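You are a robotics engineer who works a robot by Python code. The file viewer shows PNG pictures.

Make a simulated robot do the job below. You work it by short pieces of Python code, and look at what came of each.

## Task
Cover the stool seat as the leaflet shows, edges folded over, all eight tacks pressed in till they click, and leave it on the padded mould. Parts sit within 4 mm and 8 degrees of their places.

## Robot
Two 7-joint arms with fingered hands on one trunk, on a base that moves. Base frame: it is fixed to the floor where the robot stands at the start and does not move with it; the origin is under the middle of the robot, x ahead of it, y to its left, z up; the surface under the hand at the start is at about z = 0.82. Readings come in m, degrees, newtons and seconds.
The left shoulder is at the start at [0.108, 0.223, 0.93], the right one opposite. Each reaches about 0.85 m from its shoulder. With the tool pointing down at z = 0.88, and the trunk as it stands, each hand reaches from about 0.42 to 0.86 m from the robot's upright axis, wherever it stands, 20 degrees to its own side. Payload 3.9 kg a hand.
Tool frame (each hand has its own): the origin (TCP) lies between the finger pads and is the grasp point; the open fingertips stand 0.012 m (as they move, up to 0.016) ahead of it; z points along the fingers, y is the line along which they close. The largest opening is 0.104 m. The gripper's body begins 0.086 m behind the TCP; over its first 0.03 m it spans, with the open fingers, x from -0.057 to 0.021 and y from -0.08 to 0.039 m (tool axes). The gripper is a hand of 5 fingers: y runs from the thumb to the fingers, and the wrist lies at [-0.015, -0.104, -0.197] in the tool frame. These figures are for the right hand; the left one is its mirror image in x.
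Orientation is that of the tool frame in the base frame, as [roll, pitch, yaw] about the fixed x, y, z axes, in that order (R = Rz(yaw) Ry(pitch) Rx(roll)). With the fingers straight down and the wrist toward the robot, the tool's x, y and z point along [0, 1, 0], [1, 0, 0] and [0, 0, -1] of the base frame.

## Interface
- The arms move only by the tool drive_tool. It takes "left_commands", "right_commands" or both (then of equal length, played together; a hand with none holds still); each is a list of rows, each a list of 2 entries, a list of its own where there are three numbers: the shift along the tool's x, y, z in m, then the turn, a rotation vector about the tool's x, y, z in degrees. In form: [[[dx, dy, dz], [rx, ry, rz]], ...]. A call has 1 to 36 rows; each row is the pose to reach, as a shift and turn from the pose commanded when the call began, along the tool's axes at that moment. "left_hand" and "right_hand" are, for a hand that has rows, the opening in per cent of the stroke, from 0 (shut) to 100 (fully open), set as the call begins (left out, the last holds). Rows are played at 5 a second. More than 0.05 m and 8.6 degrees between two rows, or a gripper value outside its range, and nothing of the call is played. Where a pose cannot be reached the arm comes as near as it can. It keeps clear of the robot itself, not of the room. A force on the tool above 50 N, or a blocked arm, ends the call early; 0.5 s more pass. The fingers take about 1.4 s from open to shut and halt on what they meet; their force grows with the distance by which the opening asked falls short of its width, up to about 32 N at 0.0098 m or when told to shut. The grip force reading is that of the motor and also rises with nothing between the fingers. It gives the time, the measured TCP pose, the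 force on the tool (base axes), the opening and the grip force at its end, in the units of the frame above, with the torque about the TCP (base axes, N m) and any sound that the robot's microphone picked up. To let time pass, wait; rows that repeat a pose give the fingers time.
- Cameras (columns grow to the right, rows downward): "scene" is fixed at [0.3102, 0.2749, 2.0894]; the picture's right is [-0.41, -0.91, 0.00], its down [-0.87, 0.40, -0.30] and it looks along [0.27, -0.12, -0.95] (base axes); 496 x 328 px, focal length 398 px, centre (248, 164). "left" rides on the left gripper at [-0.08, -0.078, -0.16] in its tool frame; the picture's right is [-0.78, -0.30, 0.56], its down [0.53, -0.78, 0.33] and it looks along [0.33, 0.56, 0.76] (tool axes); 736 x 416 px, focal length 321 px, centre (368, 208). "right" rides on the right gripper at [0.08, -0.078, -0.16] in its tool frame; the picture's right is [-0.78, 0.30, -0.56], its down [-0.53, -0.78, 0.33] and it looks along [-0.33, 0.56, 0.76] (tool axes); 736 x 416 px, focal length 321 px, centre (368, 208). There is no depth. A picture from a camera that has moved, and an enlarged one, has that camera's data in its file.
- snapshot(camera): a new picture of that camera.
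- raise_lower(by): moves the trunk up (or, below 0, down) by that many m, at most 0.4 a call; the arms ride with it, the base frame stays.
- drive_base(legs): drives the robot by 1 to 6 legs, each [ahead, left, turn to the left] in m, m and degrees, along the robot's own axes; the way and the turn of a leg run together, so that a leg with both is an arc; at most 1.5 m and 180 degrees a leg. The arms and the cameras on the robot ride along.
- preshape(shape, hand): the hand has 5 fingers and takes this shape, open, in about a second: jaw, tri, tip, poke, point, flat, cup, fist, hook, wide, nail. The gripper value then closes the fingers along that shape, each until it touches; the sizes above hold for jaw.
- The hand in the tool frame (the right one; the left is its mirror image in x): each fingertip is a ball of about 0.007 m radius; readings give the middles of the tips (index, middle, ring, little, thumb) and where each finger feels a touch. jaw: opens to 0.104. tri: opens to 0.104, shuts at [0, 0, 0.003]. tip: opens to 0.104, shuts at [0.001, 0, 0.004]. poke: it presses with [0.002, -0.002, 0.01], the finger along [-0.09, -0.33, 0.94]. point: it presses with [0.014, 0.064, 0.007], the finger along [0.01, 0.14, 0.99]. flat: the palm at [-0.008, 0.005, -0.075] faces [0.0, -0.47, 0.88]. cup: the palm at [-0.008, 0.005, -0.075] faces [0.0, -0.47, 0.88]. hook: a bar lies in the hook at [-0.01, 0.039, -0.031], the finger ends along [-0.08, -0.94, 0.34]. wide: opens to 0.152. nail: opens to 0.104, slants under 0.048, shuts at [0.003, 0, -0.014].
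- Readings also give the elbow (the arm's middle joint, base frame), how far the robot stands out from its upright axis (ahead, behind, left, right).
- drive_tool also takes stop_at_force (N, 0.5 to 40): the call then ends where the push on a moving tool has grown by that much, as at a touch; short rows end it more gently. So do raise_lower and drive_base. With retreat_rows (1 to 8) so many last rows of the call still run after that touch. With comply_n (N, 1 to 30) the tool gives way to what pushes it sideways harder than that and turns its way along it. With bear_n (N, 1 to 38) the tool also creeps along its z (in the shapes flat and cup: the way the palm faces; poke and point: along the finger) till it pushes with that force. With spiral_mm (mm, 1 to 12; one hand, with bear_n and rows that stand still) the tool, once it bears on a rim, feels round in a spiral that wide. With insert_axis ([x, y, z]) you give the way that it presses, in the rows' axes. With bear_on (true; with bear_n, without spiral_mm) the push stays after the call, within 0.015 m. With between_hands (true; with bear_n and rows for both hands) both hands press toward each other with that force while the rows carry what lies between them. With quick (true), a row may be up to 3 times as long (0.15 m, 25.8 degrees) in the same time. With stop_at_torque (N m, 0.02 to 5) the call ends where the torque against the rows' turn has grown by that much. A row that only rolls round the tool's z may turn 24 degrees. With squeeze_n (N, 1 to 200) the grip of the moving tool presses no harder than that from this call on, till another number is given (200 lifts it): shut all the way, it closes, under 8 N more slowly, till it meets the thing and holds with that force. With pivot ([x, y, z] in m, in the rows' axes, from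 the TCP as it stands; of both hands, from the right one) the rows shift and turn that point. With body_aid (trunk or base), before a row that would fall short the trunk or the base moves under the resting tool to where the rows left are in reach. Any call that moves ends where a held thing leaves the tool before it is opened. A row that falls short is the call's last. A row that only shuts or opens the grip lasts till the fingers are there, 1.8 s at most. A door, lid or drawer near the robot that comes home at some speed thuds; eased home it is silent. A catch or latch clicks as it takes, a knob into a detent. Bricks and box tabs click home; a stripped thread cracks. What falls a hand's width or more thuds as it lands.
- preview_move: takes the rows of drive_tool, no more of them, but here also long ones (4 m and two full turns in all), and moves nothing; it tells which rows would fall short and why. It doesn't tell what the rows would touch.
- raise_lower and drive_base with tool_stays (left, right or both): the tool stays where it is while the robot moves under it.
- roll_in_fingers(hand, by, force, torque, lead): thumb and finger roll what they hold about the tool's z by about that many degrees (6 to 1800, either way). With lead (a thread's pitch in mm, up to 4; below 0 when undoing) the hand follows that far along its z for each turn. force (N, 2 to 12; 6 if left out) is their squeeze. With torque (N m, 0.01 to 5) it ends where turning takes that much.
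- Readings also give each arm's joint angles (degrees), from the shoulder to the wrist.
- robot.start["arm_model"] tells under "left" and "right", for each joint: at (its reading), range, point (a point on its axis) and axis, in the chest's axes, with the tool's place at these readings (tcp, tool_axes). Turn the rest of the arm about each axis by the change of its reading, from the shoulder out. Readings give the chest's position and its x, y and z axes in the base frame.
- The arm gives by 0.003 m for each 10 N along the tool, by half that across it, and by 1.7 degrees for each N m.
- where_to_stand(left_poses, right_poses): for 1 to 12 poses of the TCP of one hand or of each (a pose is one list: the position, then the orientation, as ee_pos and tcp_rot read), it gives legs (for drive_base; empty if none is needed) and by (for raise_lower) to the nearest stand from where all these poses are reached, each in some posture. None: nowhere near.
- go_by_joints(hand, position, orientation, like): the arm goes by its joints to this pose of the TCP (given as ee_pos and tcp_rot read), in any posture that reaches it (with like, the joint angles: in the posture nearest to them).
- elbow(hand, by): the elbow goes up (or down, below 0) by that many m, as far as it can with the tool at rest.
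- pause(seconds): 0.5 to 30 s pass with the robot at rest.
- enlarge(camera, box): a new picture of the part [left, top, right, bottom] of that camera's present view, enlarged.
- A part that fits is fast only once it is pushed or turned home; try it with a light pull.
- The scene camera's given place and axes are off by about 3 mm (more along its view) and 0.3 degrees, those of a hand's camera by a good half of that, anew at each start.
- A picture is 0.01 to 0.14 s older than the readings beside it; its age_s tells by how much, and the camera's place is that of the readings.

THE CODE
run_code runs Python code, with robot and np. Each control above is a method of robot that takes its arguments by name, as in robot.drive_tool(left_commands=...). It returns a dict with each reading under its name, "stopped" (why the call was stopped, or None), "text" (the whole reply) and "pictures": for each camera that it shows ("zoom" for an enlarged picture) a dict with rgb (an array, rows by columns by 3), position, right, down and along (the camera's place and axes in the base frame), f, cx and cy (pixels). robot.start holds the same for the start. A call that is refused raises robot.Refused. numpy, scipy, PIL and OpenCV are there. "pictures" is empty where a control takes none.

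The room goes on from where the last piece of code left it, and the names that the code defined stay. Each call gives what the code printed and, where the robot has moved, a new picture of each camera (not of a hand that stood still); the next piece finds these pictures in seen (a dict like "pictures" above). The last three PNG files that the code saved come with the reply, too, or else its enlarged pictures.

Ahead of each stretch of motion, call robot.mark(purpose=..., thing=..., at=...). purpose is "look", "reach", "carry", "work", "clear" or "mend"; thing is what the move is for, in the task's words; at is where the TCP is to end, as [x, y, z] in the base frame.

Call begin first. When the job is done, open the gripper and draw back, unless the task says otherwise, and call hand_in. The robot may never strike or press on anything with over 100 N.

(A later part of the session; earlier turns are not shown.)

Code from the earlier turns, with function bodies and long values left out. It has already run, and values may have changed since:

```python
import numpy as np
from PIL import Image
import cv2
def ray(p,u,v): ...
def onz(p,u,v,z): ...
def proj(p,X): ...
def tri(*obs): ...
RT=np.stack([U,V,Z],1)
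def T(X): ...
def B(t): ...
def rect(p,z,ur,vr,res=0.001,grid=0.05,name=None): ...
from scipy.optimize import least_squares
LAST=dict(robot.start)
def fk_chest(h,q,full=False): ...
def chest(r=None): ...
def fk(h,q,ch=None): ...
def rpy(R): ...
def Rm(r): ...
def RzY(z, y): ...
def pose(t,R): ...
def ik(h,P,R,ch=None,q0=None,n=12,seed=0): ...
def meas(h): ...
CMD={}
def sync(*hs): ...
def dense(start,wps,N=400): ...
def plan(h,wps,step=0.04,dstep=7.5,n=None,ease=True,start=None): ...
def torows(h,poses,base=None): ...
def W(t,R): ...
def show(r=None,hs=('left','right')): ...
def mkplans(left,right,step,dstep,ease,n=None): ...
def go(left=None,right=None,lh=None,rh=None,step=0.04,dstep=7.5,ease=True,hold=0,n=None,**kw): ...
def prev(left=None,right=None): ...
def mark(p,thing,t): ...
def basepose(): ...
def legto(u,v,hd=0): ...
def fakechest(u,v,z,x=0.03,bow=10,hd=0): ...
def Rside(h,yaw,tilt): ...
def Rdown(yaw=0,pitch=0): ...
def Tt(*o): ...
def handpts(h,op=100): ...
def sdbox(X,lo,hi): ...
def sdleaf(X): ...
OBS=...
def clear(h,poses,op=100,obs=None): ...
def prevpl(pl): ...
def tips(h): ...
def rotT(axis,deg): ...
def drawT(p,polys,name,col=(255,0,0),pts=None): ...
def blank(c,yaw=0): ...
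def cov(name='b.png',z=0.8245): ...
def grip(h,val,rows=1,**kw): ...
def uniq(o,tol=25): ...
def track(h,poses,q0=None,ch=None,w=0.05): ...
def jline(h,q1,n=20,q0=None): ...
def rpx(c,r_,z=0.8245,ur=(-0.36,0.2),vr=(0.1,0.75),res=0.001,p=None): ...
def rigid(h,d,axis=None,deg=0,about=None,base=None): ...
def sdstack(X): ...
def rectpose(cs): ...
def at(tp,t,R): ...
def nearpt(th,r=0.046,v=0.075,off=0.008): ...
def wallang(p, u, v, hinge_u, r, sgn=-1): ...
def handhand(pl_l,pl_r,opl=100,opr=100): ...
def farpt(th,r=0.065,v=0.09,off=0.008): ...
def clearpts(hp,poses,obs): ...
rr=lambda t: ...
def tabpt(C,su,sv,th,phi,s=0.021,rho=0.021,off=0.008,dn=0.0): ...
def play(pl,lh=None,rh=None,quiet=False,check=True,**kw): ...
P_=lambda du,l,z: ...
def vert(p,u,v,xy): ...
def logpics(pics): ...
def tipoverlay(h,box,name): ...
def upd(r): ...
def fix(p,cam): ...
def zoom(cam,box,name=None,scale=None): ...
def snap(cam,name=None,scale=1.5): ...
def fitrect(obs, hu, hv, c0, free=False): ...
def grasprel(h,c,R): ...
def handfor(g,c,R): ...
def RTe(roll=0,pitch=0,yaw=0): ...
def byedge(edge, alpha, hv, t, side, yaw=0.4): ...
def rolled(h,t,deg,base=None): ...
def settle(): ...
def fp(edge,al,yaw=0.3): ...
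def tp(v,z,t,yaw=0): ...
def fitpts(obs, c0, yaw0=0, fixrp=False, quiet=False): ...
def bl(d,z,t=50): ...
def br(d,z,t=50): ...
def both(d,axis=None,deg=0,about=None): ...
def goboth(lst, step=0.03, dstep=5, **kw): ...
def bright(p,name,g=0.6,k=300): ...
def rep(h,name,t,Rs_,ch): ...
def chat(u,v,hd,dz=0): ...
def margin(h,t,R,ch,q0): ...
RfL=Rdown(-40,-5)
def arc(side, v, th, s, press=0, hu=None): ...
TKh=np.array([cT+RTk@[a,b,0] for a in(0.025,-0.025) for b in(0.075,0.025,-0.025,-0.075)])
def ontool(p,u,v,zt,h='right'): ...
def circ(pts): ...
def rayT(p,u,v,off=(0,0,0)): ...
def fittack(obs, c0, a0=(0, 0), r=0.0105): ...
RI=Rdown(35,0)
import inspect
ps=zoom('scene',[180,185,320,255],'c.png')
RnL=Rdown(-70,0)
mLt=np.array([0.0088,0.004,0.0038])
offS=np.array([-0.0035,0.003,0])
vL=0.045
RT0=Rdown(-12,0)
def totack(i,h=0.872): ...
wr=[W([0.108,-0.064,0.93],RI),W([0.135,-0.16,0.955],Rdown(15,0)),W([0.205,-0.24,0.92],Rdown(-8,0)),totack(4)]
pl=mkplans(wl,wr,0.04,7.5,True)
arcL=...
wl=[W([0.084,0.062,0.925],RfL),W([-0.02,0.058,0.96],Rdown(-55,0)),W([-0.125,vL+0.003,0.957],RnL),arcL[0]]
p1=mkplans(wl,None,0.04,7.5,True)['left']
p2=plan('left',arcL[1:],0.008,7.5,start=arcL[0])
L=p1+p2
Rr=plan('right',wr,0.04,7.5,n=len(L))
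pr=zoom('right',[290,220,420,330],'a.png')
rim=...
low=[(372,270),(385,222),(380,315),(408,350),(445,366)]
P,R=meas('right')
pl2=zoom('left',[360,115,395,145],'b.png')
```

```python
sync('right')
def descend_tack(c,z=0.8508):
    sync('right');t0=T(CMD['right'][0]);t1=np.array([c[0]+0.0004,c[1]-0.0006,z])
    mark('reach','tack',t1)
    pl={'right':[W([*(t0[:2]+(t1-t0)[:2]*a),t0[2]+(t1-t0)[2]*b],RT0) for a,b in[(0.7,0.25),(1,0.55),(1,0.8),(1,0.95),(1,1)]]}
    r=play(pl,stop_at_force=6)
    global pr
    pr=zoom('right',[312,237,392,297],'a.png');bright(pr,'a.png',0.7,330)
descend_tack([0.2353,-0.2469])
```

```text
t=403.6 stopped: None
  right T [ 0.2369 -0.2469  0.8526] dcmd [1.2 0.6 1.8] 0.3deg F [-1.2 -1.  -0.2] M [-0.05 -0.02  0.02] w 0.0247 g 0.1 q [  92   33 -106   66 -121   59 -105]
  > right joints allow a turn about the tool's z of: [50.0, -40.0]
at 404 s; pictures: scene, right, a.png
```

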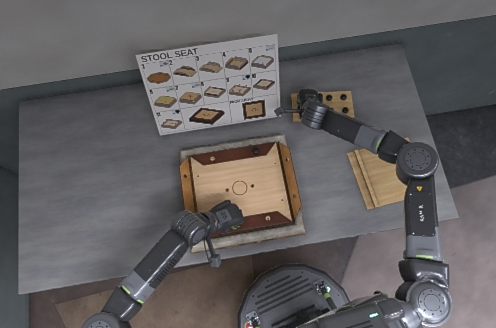

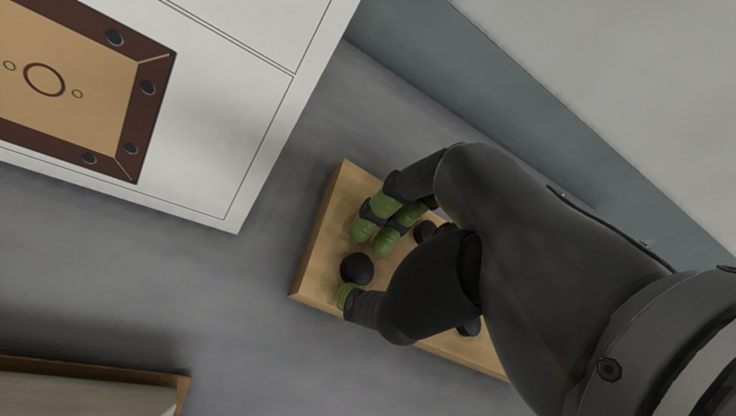

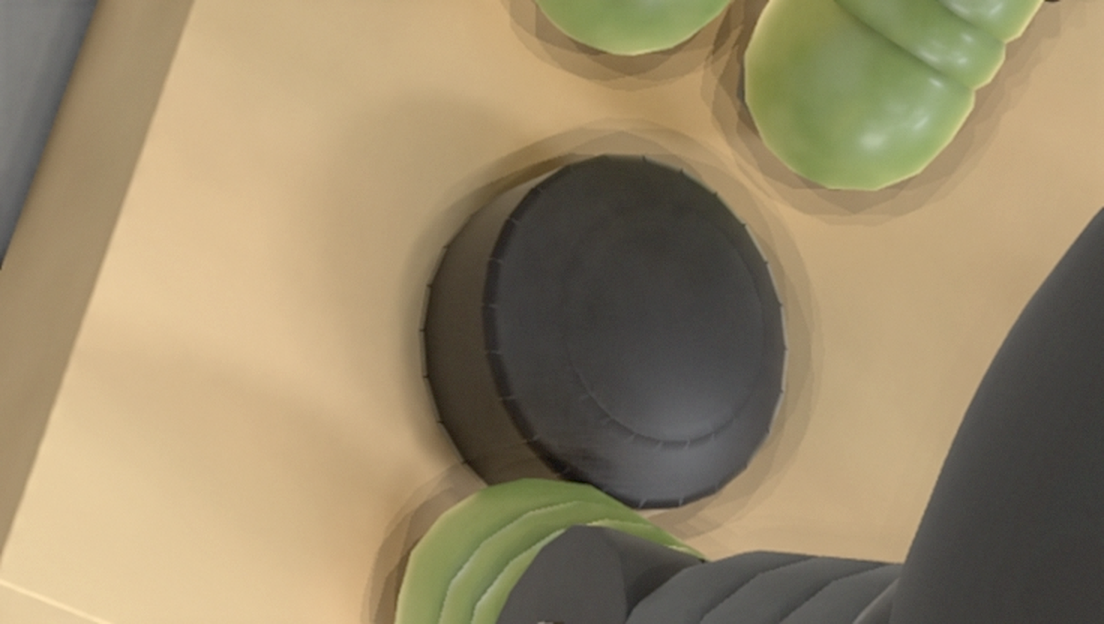

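```python
rim=[(484,308),(488,262),(530,190),(600,155),(645,157),(715,193),(768,263),(788,348),(772,430),(720,490),(683,505),(640,507),(530,440),(500,398)]
low=[(420,330),(427,285),(443,245),(424,376),(438,420)]
c=circ([T(onz(pr,u,v,0.8463)) for u,v in rim]);print(c,circ([T(onz(pr,u,v,0.8388)) for u,v in low]))
P,R=meas('right');print(R.T@(B([c[0],c[1],0.8463])-P),LAST['right_fingertips'])
```

```text
[ 0.2355 -0.247   0.0105] [ 0.2356 -0.247   0.0106]
[-0.0004 -0.0014  0.0063] [[0.0093, 0.0201, 0.0035], [-0.0087, 0.0199, 0.0039], [-0.025, -0.0073, -0.0549], [-0.0368, -0.0085, -0.0628], [0.0004, -0.021, 0.0025]]
at 404 s; pictures: none, as the robot has not moved
```

```python
def tshift(h,d): P,R=CMD[h];return (P+R@np.array(d,float),R)
sync('right')
r=play({'right':[tshift('right',[-0.0009,-0.0009,0.0019])]})
r=grip('right',0,squeeze_n=10)
pr=zoom('right',[312,237,392,297],'a.png');bright(pr,'a.png',0.7,330);print(LAST['right_fingertips'])
```

```text
t=404.2 stopped: None
  right T [ 0.2371 -0.2484  0.851 ] dcmd [ 1.3 -0.8  0.3] 0.1deg F [ 0.4  0.  -0.7] M [-0.    0.01 -0.01] w 0.0247 g 0.0 q [  92   34 -106   67 -122   59 -105]
  > right joints allow a turn about the tool's z of: [50.0, -40.0]
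t=405.5 stopped: None
  right T [ 0.2369 -0.248   0.8515] dcmd [ 1.1 -0.5  0.8] 0.0deg F [-1.   0.5  0.2] M [0. 0. 0.] w 0.0106 g 6.7 q [  92   34 -106   67 -121   59 -105]
  > left_mean force: [-0.55, -0.82, 3.71]
  > right_mean force: [0.0, 0.14, 0.6]
  > right_touch: [[0.007, 0.0086, 0.0056], [-0.0062, 0.0091, 0.0055], -, -, [-0.0018, -0.0101, 0.0046]]
  > right joints allow a turn about the tool's z of: [50.0, -40.0]
[[0.0092, 0.013, 0.0042], [-0.009, 0.0141, 0.0049], [-0.0242, -0.007, -0.0597], [-0.0361, -0.0082, -0.0663], [-0.0001, -0.0157, 0.0036]]
at 406 s; pictures: scene, right, a.png
```

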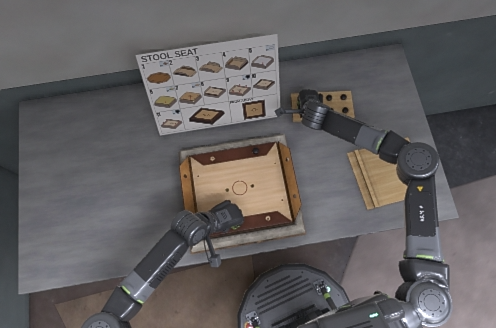

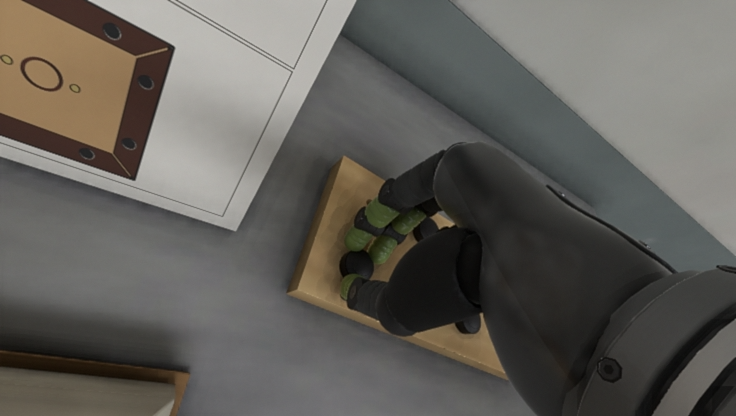

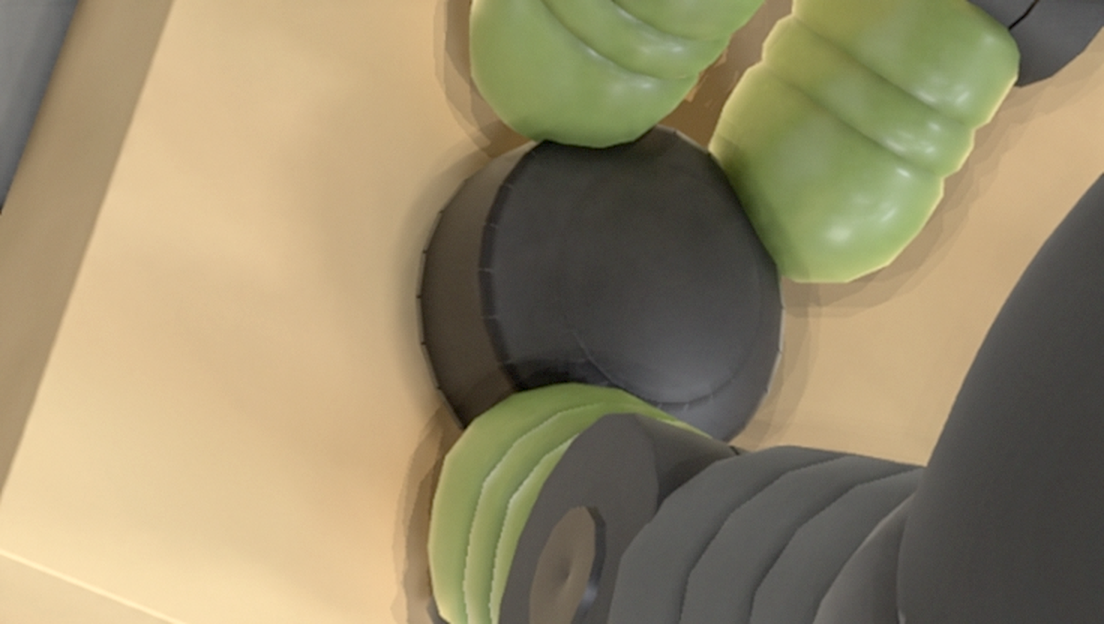

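```python
sync('right')
t0=T(CMD['right'][0]);RN=Rdown(20,0)
hNR=np.array([-0.1135,-0.0655])
lift=[rigid('right',[0,0,d]) for d in(0.004,0.011,0.02)]
wr=[W([t0[0]-0.01,t0[1]+0.003,0.91],RT0),W([0.12,-0.2,0.965],Rdown(-2,0)),W([-0.04,-0.11,0.968],Rdown(14,0)),W([hNR[0]+0.003,hNR[1]-0.002,0.94],RN),W([*hNR,0.918],RN)]
p=plan('right',wr,0.04,7.5,start=lift[-1])
clear('right',p,10);handhand([CMD['left']],p,0,10);prevpl({'right':lift+p})
mark('carry','tack',[*hNR,0.918])
r=play({'right':lift},quiet=True)
print(r['right_width'],r['right_grip_force'],r.get('right_touch'))
if r['right_width']>0.007 and not r['stopped']:
    r=play({'right':p+[p[-1]]},rh=0,squeeze_n=22)
pr=zoom('right',[312,237,392,297],'a.png');bright(pr,'a.png',0.7,330);pl_=zoom('left',[335,90,405,145],'b.png');bright(pl_,'b.png',0.7,330)
```

```text
right 14 {'table': (0.0567, 0, [-0.011, 0.012, 0.004]), 'mould': (0.036, 13, [0.006, 0.012, 0.004]), 'leaflet': (0.0599, 0, [0.01, 0.037, -0.035]), 'stack': (0.1178, 2, [-0.043, 0.012, -0.015]), 'box': (-0.016, 13, [0.006, 0.012, 0.004])}
hand-hand (0.0423, 13, [-0.01, 0.028, -0.08], [0.01, 0.032, -0.058])
every row is in reach
0.0106 7.4 [[0.0061, 0.0087, 0.0046], [-0.0059, 0.0092, 0.0052], None, None, [-0.001, -0.01, 0.0055]]
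t=407.6 stopped: stopped in row 3 (right hand): the held thing left the tool; the commanded pose is now the measured one
  right T [ 0.2257 -0.2445  0.9038] dcmd [ 339.2 -179.   -14.2] 31.4deg F [-0.9 -0.5 -0.1] M [-0.01 -0.01  0.  ] w 0.0001 g 11.4 q [  98   36 -104   73 -120   64 -106]
  > right joints allow a turn about the tool's z of: [60.0, -40.0]
  > stopped in row 3 (right hand): the held thing left the tool; the commanded pose is now the measured one
at 408 s; pictures: scene, right, a.png, b.png
```

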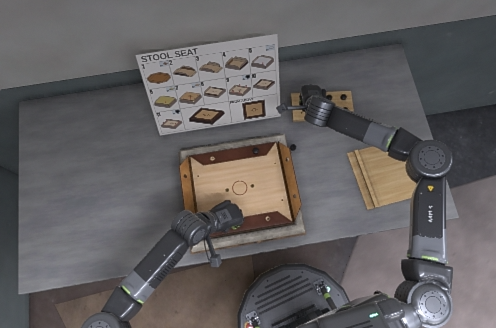

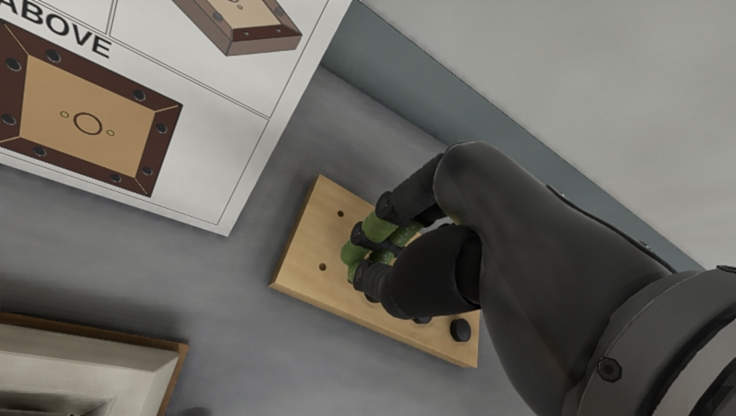

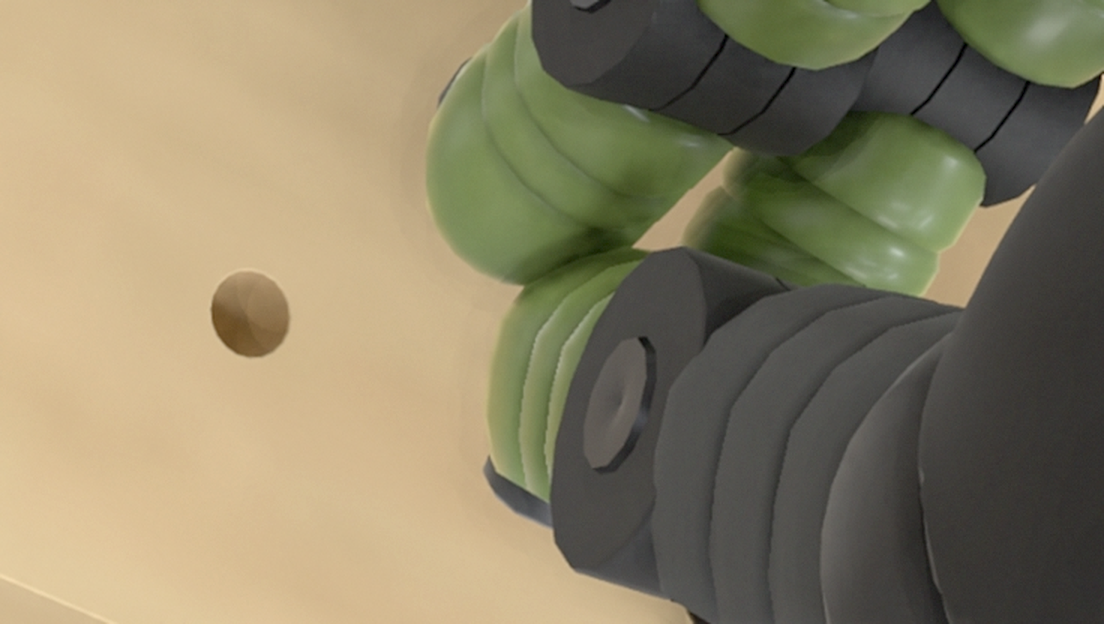

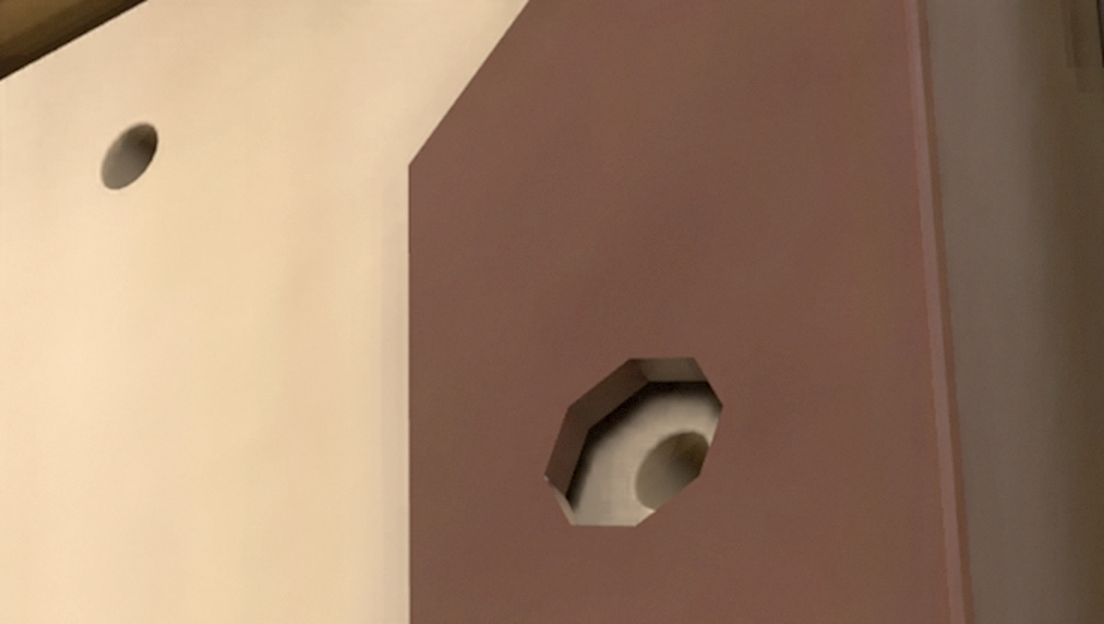

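```python
ps=zoom('scene',[275,130,315,162],'c.png');bright(ps,'c.png',0.7,330)
pr=zoom('right',[150,370,250,416],'a.png');bright(pr,'a.png',0.7,330)
pl_=snap('left','b.png',1.5)
```

```text
at 408 s; pictures: c.png, a.png, b.png
```

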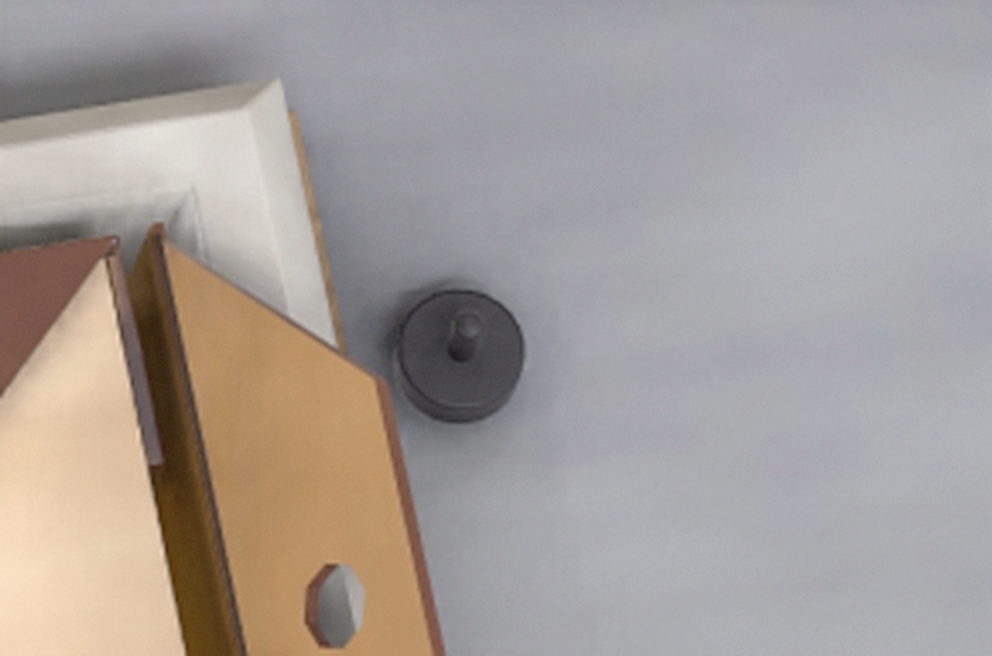

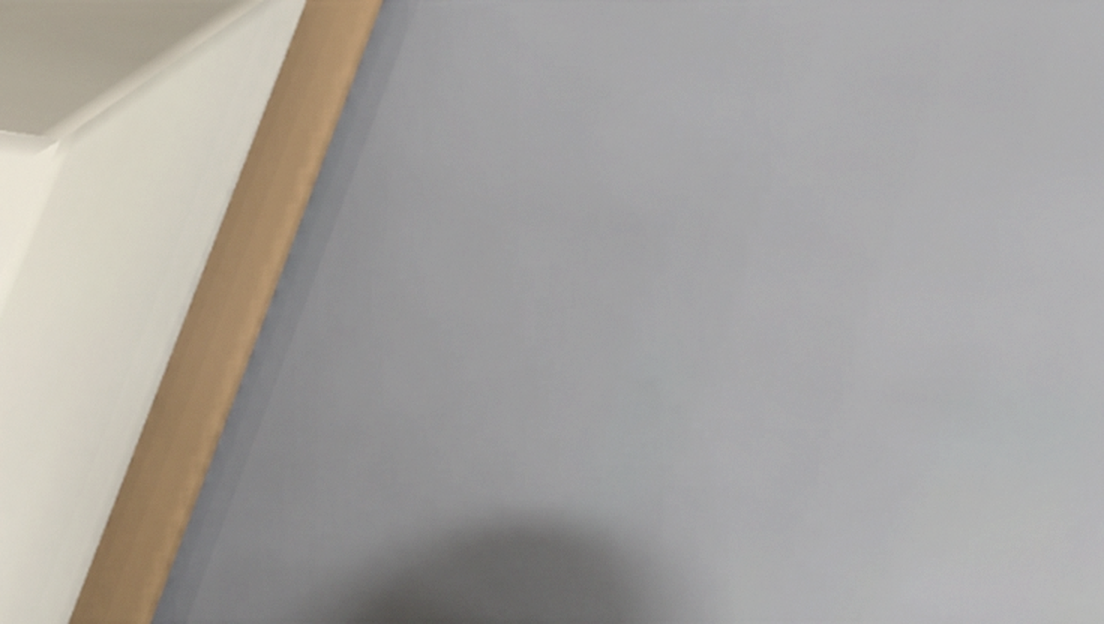

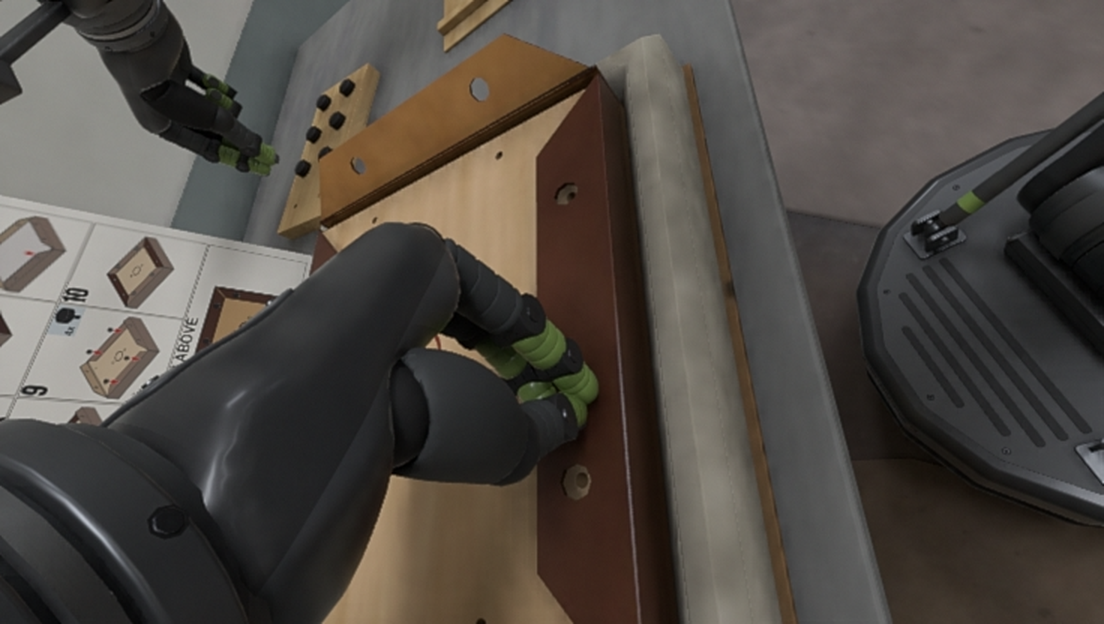

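```python
DROP=T(onz(ps,461,348,0.83))+offS;print('dropped at',DROP)
sync('right')
TKh=np.array(TKh)+[-0.0007,-0.0007,0]
mark('reach','tack',T(totack(5)[0]))
r=go(right=[W([0.229,-0.285,0.892],RT0),totack(5,0.870)],rh=25,squeeze_n=10,step=0.025)
pr=zoom('right',[305,240,385,300],'a.png');bright(pr,'a.png',0.7,330)
```

```text
dropped at [ 0.12   -0.1974  0.83  ]
t=409.3 stopped: None
  right T [ 0.2279 -0.2971  0.8704] dcmd [-1.2 -0.4  0.4] 0.4deg F [0.5 0.3 0.9] M [ 0.01  0.02 -0.03] w 0.0252 g 0.0 q [  94   42 -105   74 -122   59 -108]
  > right joints allow a turn about the tool's z of: [70.0, -40.0]
at 409 s; pictures: scene, right, a.png
```

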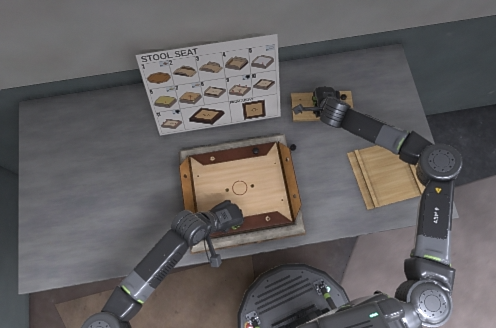

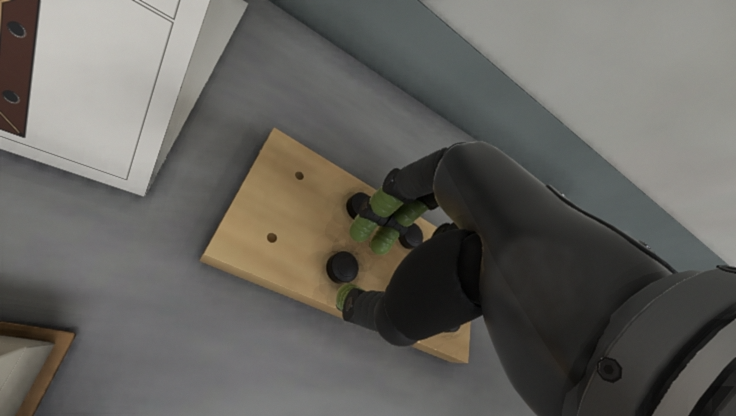

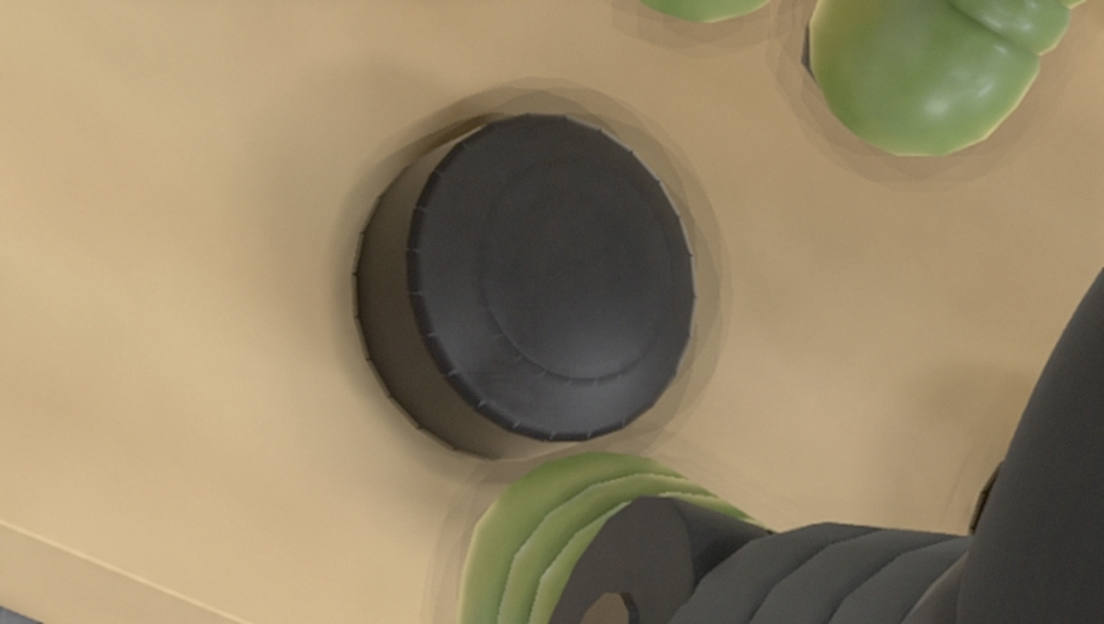

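```python
def ring(c,r,n=48,a=(0,0,1)):
    a=np.array(a,float);a/=np.linalg.norm(a);e1=np.cross(a,[0,1,0]) if abs(a[1])<0.9 else np.cross(a,[1,0,0]);e1/=np.linalg.norm(e1);e2=np.cross(a,e1)
    t=np.linspace(0,2*np.pi,n,endpoint=False);X=np.array(c)+r*(np.outer(np.cos(t),e1)+np.outer(np.sin(t),e2))
    return np.array([B(x) for x in X])
def autotack(p,c0,zb=0.8388,name=None):
    im=cv2.GaussianBlur(p['rgb'].astype(np.float32),(0,0),1.2);c=np.array(c0[:2],float)
    wood=(im[...,0]-im[...,2]>25)&(im[...,0]>im[...,1]+8)&(im[...,0]>85)
    def hull(c):
        q=proj(p,np.r_[ring([*c,zb],0.0105),ring([*c,zb+0.0075],0.0105)]).astype(np.float32);return cv2.convexHull(q)
    q0=proj(p,B([*c,zb+0.004]));H,Wd=wood.shape;pts=[]
    rad=np.linalg.norm(hull(c)[:,0]-q0,axis=1).max()
    for th in np.radians(np.arange(0,360,4)):
        s=np.arange(0.3*rad,1.6*rad,0.5);x=q0[0]+s*np.cos(th);y=q0[1]+s*np.sin(th);ok=(x>1)&(x<Wd-2)&(y>1)&(y<H-2)
        x,y=x[ok],y[ok];col=im[y.astype(int),x.astype(int)];w=wood[y.astype(int),x.astype(int)];gr=col[:,1]>col[:,0]+6
        if not w.any(): continue
        i=w.argmax()
        if i<10 or gr[:i].any(): continue
        pts.append((x[i],y[i]))
    pts=np.array(pts)
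    def f(c): h=hull(c/1000);return np.array([cv2.pointPolygonTest(h,(float(a),float(b)),True) for a,b in pts])
    s=least_squares(f,c*1000,loss='cauchy',f_scale=2,diff_step=1e-4,x_scale=1);c=s.x/1000
    print('tack',c.round(4),'n',len(pts),'med px',np.median(np.abs(s.fun)).round(1))
    if name:
        o=np.ascontiguousarray(np.clip((p['rgb']/255.0)**0.7*330,0,255).astype(np.uint8));cv2.polylines(o,[hull(c).astype(np.int32)],True,(255,0,0),1)
        for a,b in pts: cv2.circle(o,(int(a),int(b)),2,(0,255,255),-1)
        Image.fromarray(o).save(name)
    return c,len(pts),np.median(np.abs(s.fun))
c,_,_=autotack(pr,TKh[5],name='a.png')
print(circ([T(onz(pr,u,v,0.8463)) for u,v in [(408,250),(437,170),(528,113),(603,128),(680,215),(695,295),(655,403),(587,440),(513,432),(448,375)]]),TKh[5])
```

```text
tack [ 0.2287 -0.2965] n 77 med px 31.5
[ 0.2308 -0.2959  0.0105] [ 0.2294 -0.2966  0.848 ]
at 409 s; pictures: a.png
```

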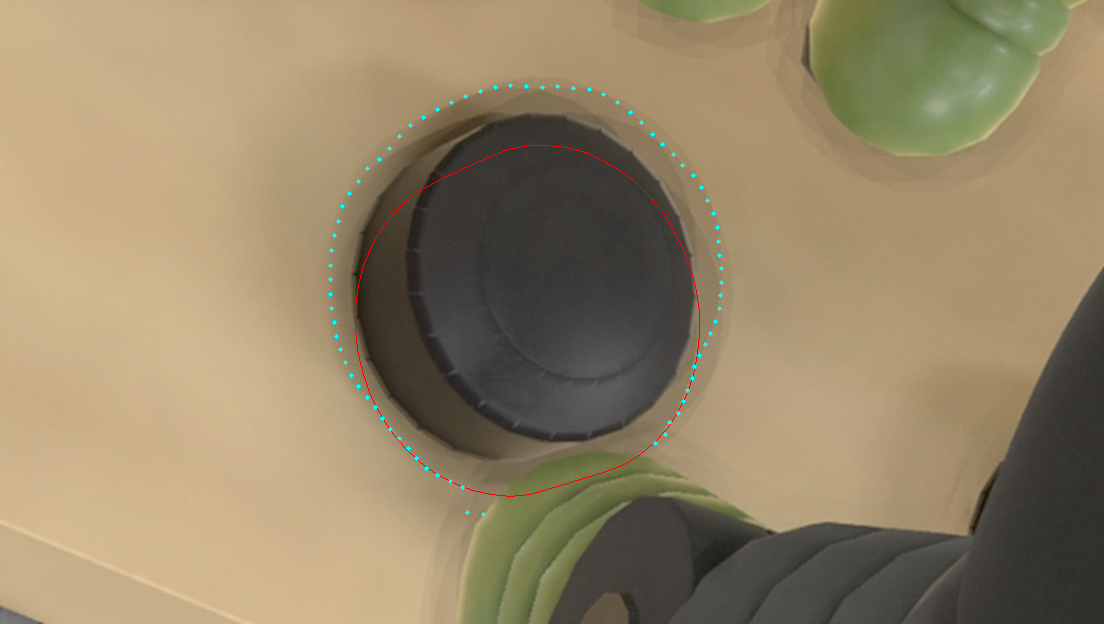

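```python
def autotack(p,c0,zr=0.8463,name=None,thr=9):
    im=cv2.GaussianBlur(p['rgb'].astype(np.float32),(0,0),1.5);c=np.array(c0[:2],float);H,Wd=im.shape[:2]
    for it in range(2):
        q0=proj(p,B([*c,zr]));rad=np.linalg.norm(proj(p,ring([*c,zr],0.0105))-q0,axis=1).max();pts=[]
        for th in np.radians(np.arange(0,360,4)):
            s=np.arange(0.2*rad,1.5*rad,0.5);x=q0[0]+s*np.cos(th);y=q0[1]+s*np.sin(th);ok=(x>1)&(x<Wd-2)&(y>1)&(y<H-2)
            x,y=x[ok],y[ok];col=im[y.astype(int),x.astype(int)];w=col[:,0]-col[:,2]>thr
            if not w.any(): continue
            i=w.argmax();j=min(i+8,len(col)-1)
            if i<10 or (col[:j+1,1]>col[:j+1,0]+4).any(): continue
            pts.append((x[i],y[i]))
        X=np.array([T(onz(p,a,b,zr))[:2] for a,b in pts])*1000
        s=least_squares(lambda x:np.linalg.norm(X-x,axis=1)-10.5,c*1000,loss='cauchy',f_scale=0.15);c=s.x/1000
    e=np.median(np.abs(s.fun));print('tack',c.round(4),'n',len(pts),'med mm',e.round(2))
    if name:
        o=np.ascontiguousarray(np.clip((p['rgb']/255.0)**0.7*330,0,255).astype(np.uint8));cv2.polylines(o,[proj(p,ring([*c,zr],0.0105)).astype(np.int32)],True,(255,0,0),1)
        for a,b in pts: cv2.circle(o,(int(a),int(b)),2,(0,255,255),-1)
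        Image.fromarray(o).save(name)
    return c,len(pts),e
c,_,_=autotack(pr,TKh[5],name='a.png')
```

```text
tack [ 0.2305 -0.2957] n 90 med mm 0.08
at 409 s; pictures: a.png
```

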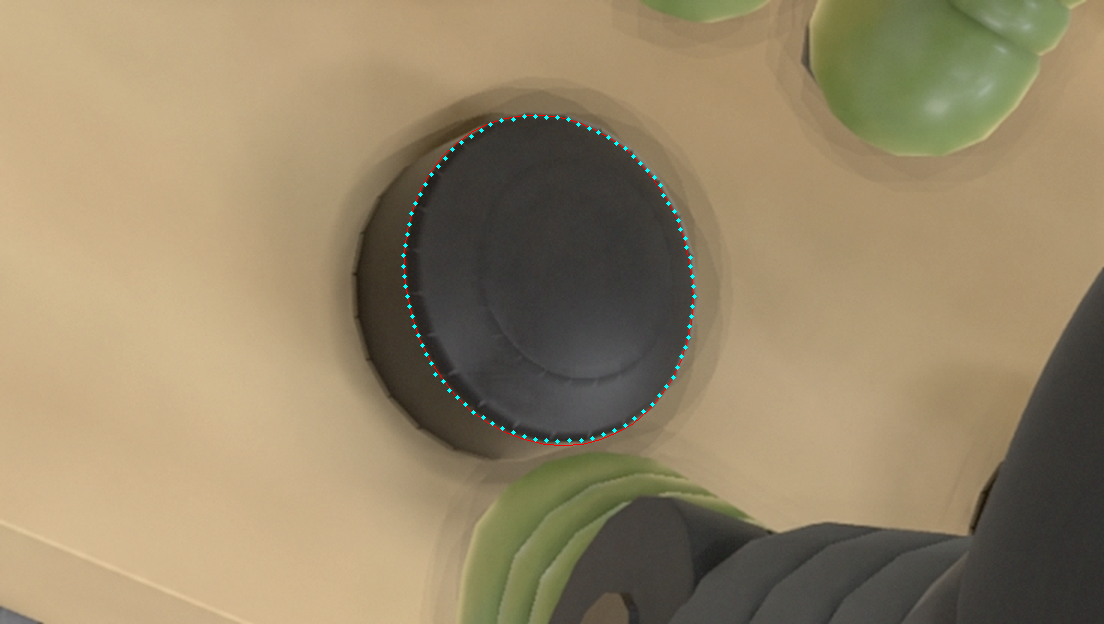

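```python
TT=np.array([0.0005,-0.0010])
def descend_tack(c,z=0.8515):
    global pr
    sync('right');t0=T(CMD['right'][0]);o=(RT0@np.r_[TT,0])@RT;t1=np.array([c[0]-o[0],c[1]-o[1],z])
    mark('reach','tack',[t1[0],t1[1],0.850])
    pl={'right':[W([*(t0[:2]+(t1-t0)[:2]*a),t0[2]+(t1-t0)[2]*b],RT0) for a,b in[(0.7,0.25),(1,0.6),(1,0.88),(1,1)]]}
    r=play(pl,stop_at_force=6)
    pr=zoom('right',[312,237,392,297],None);c,n,e=autotack(pr,c)
    sync('right');P,R=meas('right');tt=R.T@(B([*c,0.8463])-P);print('in tool',tt)
    if e>0.3 or np.abs(tt[:2]-TT).max()>0.004: raise RuntimeError('check')
    d=np.r_[tt[:2]-TT,0]
    pl={'right':[tshift('right',d)]*3}
    r=play(pl,bear_n=3)
    pr=zoom('right',[312,237,392,297],None);c,n,e=autotack(pr,c,name='a.png');P,R=meas('right');print('in tool',R.T@(B([*c,0.8463])-P))
    return c
c=descend_tack(c)
```

```text
t=410.7 stopped: None
  right T [ 0.2309 -0.2975  0.8515] dcmd [-0.5 -1.1  0. ] 0.3deg F [-0.3  1.  -0.4] M [-0.   -0.02 -0.01] w 0.0252 g 0.1 q [  93   41 -106   72 -122   58 -107]
  > right joints allow a turn about the tool's z of: [60.0, -40.0]
tack [ 0.2296 -0.297 ] n 90 med mm 0.1
in tool [ 0.0002 -0.0014  0.0052]
t=411.5 stopped: None
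  right T [ 0.231  -0.2964  0.8508] dcmd [ 0.6  1.3 -0.7] 0.1deg F [0.  0.6 3.2] M [0.01 0.08 0.  ] w 0.0253 g 0.1 q [  92   41 -106   71 -122   57 -107]
  > left_mean force: [0.35, -0.66, 2.37]
  > right_mean force: [-0.06, -0.15, 1.25]
  > right_touch: [-, -, -, -, [0.0042, -0.0251, 0.0116]]
  > right joints allow a turn about the tool's z of: [60.0, -40.0]
tack [ 0.2299 -0.2968] n 90 med mm 0.09
in tool [-0.0006 -0.001   0.0045]
at 412 s; pictures: scene, right, a.png
```

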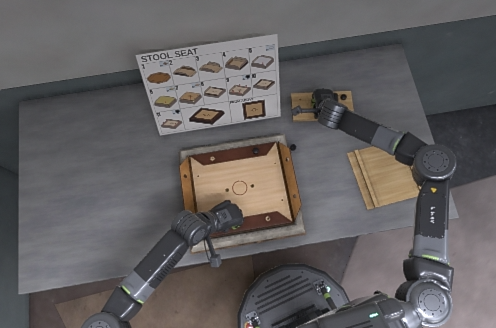

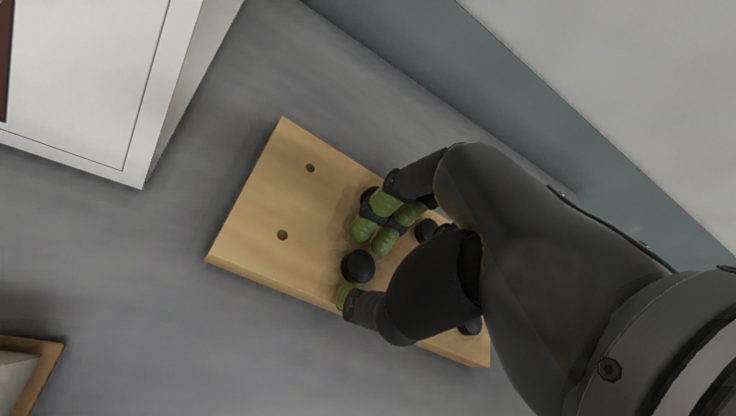

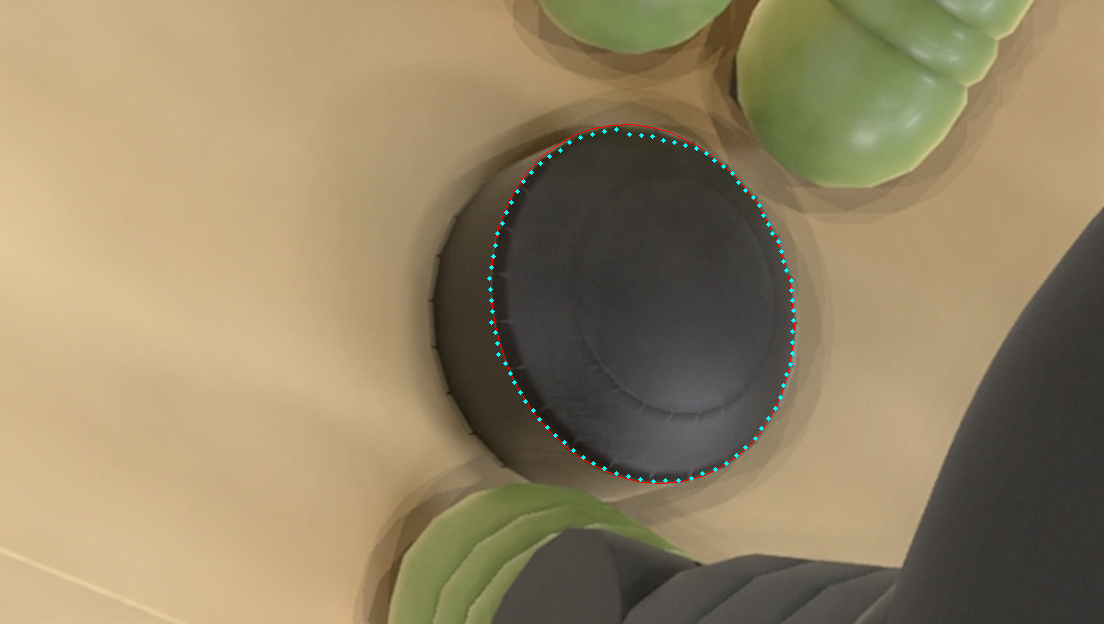

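```python
r=grip('right',0,squeeze_n=10)
print(LAST['right_fingertips'])
pr=zoom('right',[312,237,392,297],'a.png');bright(pr,'a.png',0.7,330)
```

```text
t=412.3 stopped: None
  right T [ 0.2307 -0.2973  0.8522] dcmd [-0.4 -0.9  1.4] 0.1deg F [-0.6 -0.3  4.5] M [ 0.02  0.13 -0.01] w 0.009 g 0.1 q [  92   41 -105   71 -122   57 -107]
  > left_mean force: [0.39, -0.81, 2.62]
  > right_mean force: [-1.01, 0.42, 4.4]
  > right_touch: [[0.0049, 0.0081, 0.0051], [-0.0063, 0.0087, 0.0047], -, -, [0.0019, -0.0179, 0.0109]]
  > right joints allow a turn about the tool's z of: [60.0, -40.0]
[[0.0089, 0.0133, 0.0052], [-0.0079, 0.0139, 0.0048], [-0.0246, -0.0078, -0.0561], [-0.0366, -0.0084, -0.0625], [0.0003, -0.0177, 0.0032]]
at 412 s; pictures: scene, right, a.png
```

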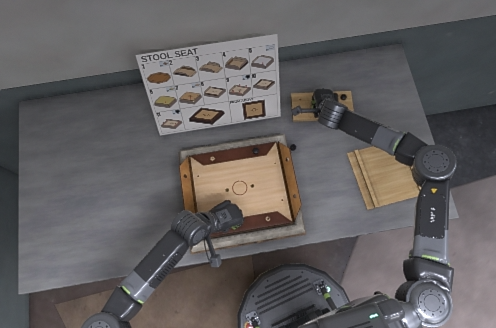

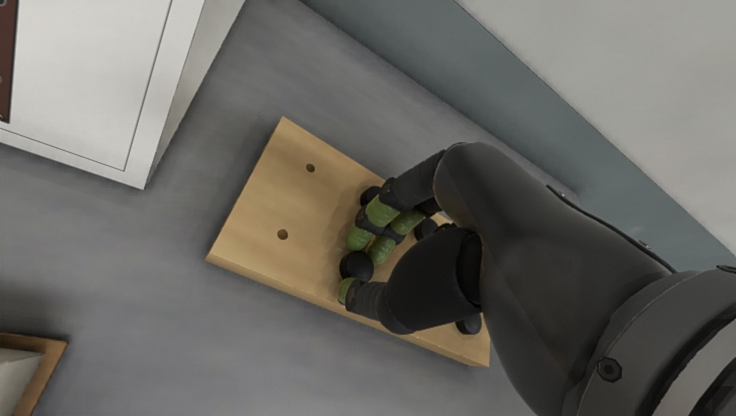

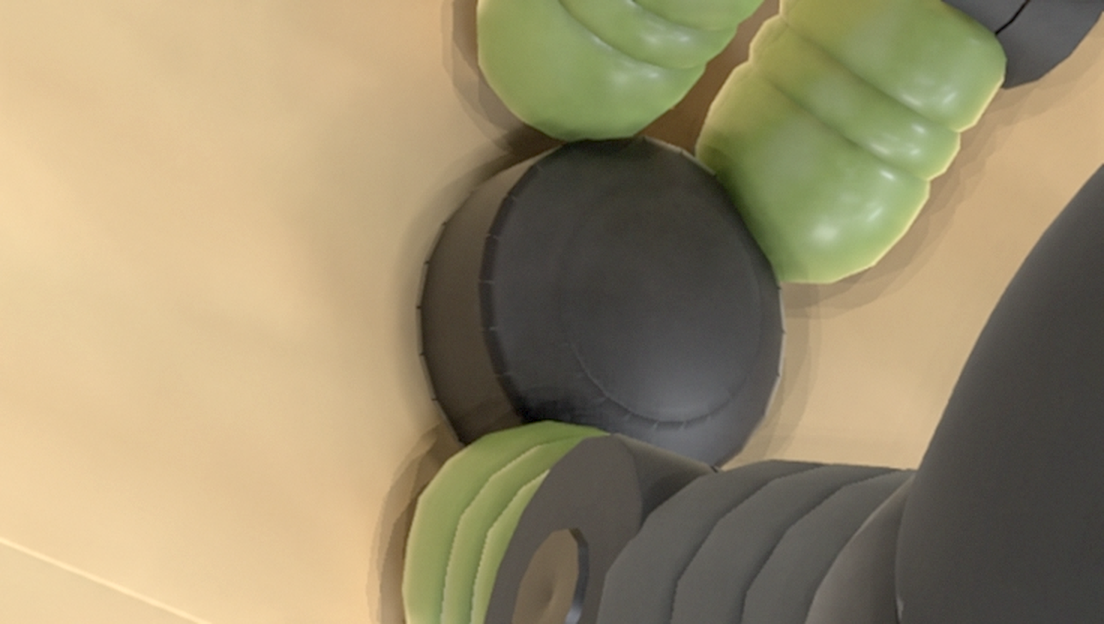

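```python
r=grip('right',0,rows=2,squeeze_n=10)
print(LAST['right_fingertips'],tips('right')[[0,1,4]])
pr=zoom('right',[312,237,392,297],'a.png');bright(pr,'a.png',0.7,330)
```

```text
t=413.2 stopped: None
  right T [ 0.2307 -0.2957  0.8512] dcmd [-0.3  0.7  0.4] 0.0deg F [-0.   0.1  3.2] M [0.05 0.06 0.01] w 0.0099 g 10.5 q [  92   41 -106   71 -122   57 -107]
  > left_mean force: [-0.06, -0.24, 2.75]
  > right_mean force: [-0.62, 0.25, 3.93]
  > right_touch: [[0.0055, 0.0077, 0.0051], [-0.0067, 0.0082, 0.0053], -, -, [-0.0005, -0.0122, 0.0063]]
  > right joints allow a turn about the tool's z of: [60.0, -40.0]
[[0.0079, 0.0122, 0.0043], [-0.0089, 0.0134, 0.0037], [-0.0252, -0.0067, -0.0606], [-0.036, -0.0069, -0.067], [0.0008, -0.015, 0.0029]] [[ 0.2443 -0.2906  0.8469]
 [ 0.2419 -0.3072  0.8475]
 [ 0.2162 -0.2917  0.8483]]
at 413 s; pictures: scene, a.png
```

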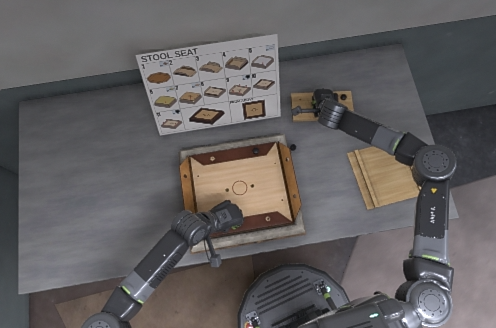

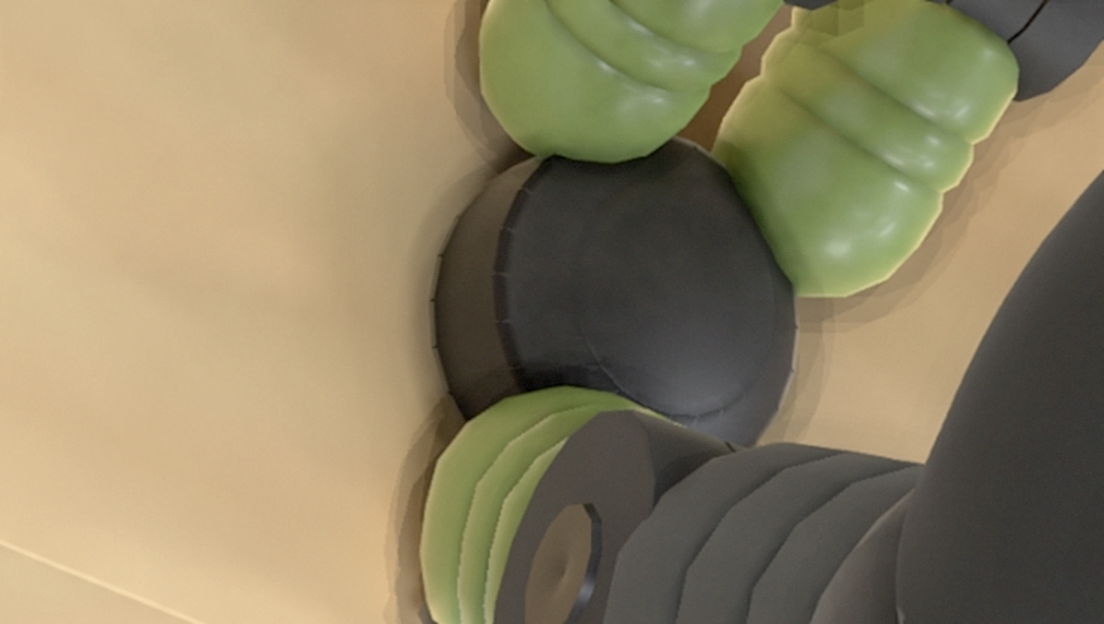

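```python
def lift_carry(wps,tgt):
    sync('right');P0=CMD['right']
    mark('carry','tack',tgt)
    r=play({'right':[rigid('right',[0,0,d]) for d in(0.004,0.010,0.018,0.026)]},quiet=True)
    print(r['right_width'],r['right_grip_force'],r.get('right_touch'),r['right_fingertips'][0],r['right_fingertips'][1],r['right_fingertips'][4])
    tc=r.get('right_touch') or [None]*5
    if r['stopped'] or r['right_width']<0.007 or any(tc[i] is None for i in(0,1,4)) or max(tc[i][2] for i in(0,1,4))>0.0072: print('NOT carrying');return False
    sync('right');t0=T(CMD['right'][0])
    p=plan('right',[W([t0[0]-0.012,t0[1]+0.006,0.912],RT0)]+wps,0.035,7.0)
    r=play({'right':p+[p[-1]]});return not r['stopped']
ok=lift_carry([W([0.12,-0.22,0.965],Rdown(-2,0)),W([-0.04,-0.11,0.968],Rdown(14,0)),W([hNR[0]+0.003,hNR[1]-0.002,0.94],RN),W([*hNR,0.918],RN)],[*hNR,0.918])
pr=zoom('right',[312,237,392,297],'a.png');bright(pr,'a.png',0.7,330);pl_=zoom('left',[335,90,405,145],'b.png');bright(pl_,'b.png',0.7,330)
```

```text
0.0095 10.1 [[0.0042, 0.0079, 0.0048], [-0.0064, 0.0093, 0.005], None, None, [-0.0015, -0.01, 0.0048]] [0.0079, 0.0122, 0.0043] [-0.0089, 0.0134, 0.0037] [-0.0008, -0.0155, 0.0048]
t=417.7 stopped: stopped in row 14 (right hand): the held thing left the tool; the commanded pose is now the measured one
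  right T [-0.0555 -0.1026  0.9645] dcmd [ 58.  -37.1  46.5] 5.1deg F [ 0.  -0.5  0.1] M [0. 0. 0.] w 0.0003 g 5.8 q [ 107   32  -99  126 -120   84  -84]
  > right joints allow a turn about the tool's z of: [300.0, -60.0]
  > stopped in row 14 (right hand): the held thing left the tool; the commanded pose is now the measured one
at 418 s; pictures: scene, right, a.png, b.png
```

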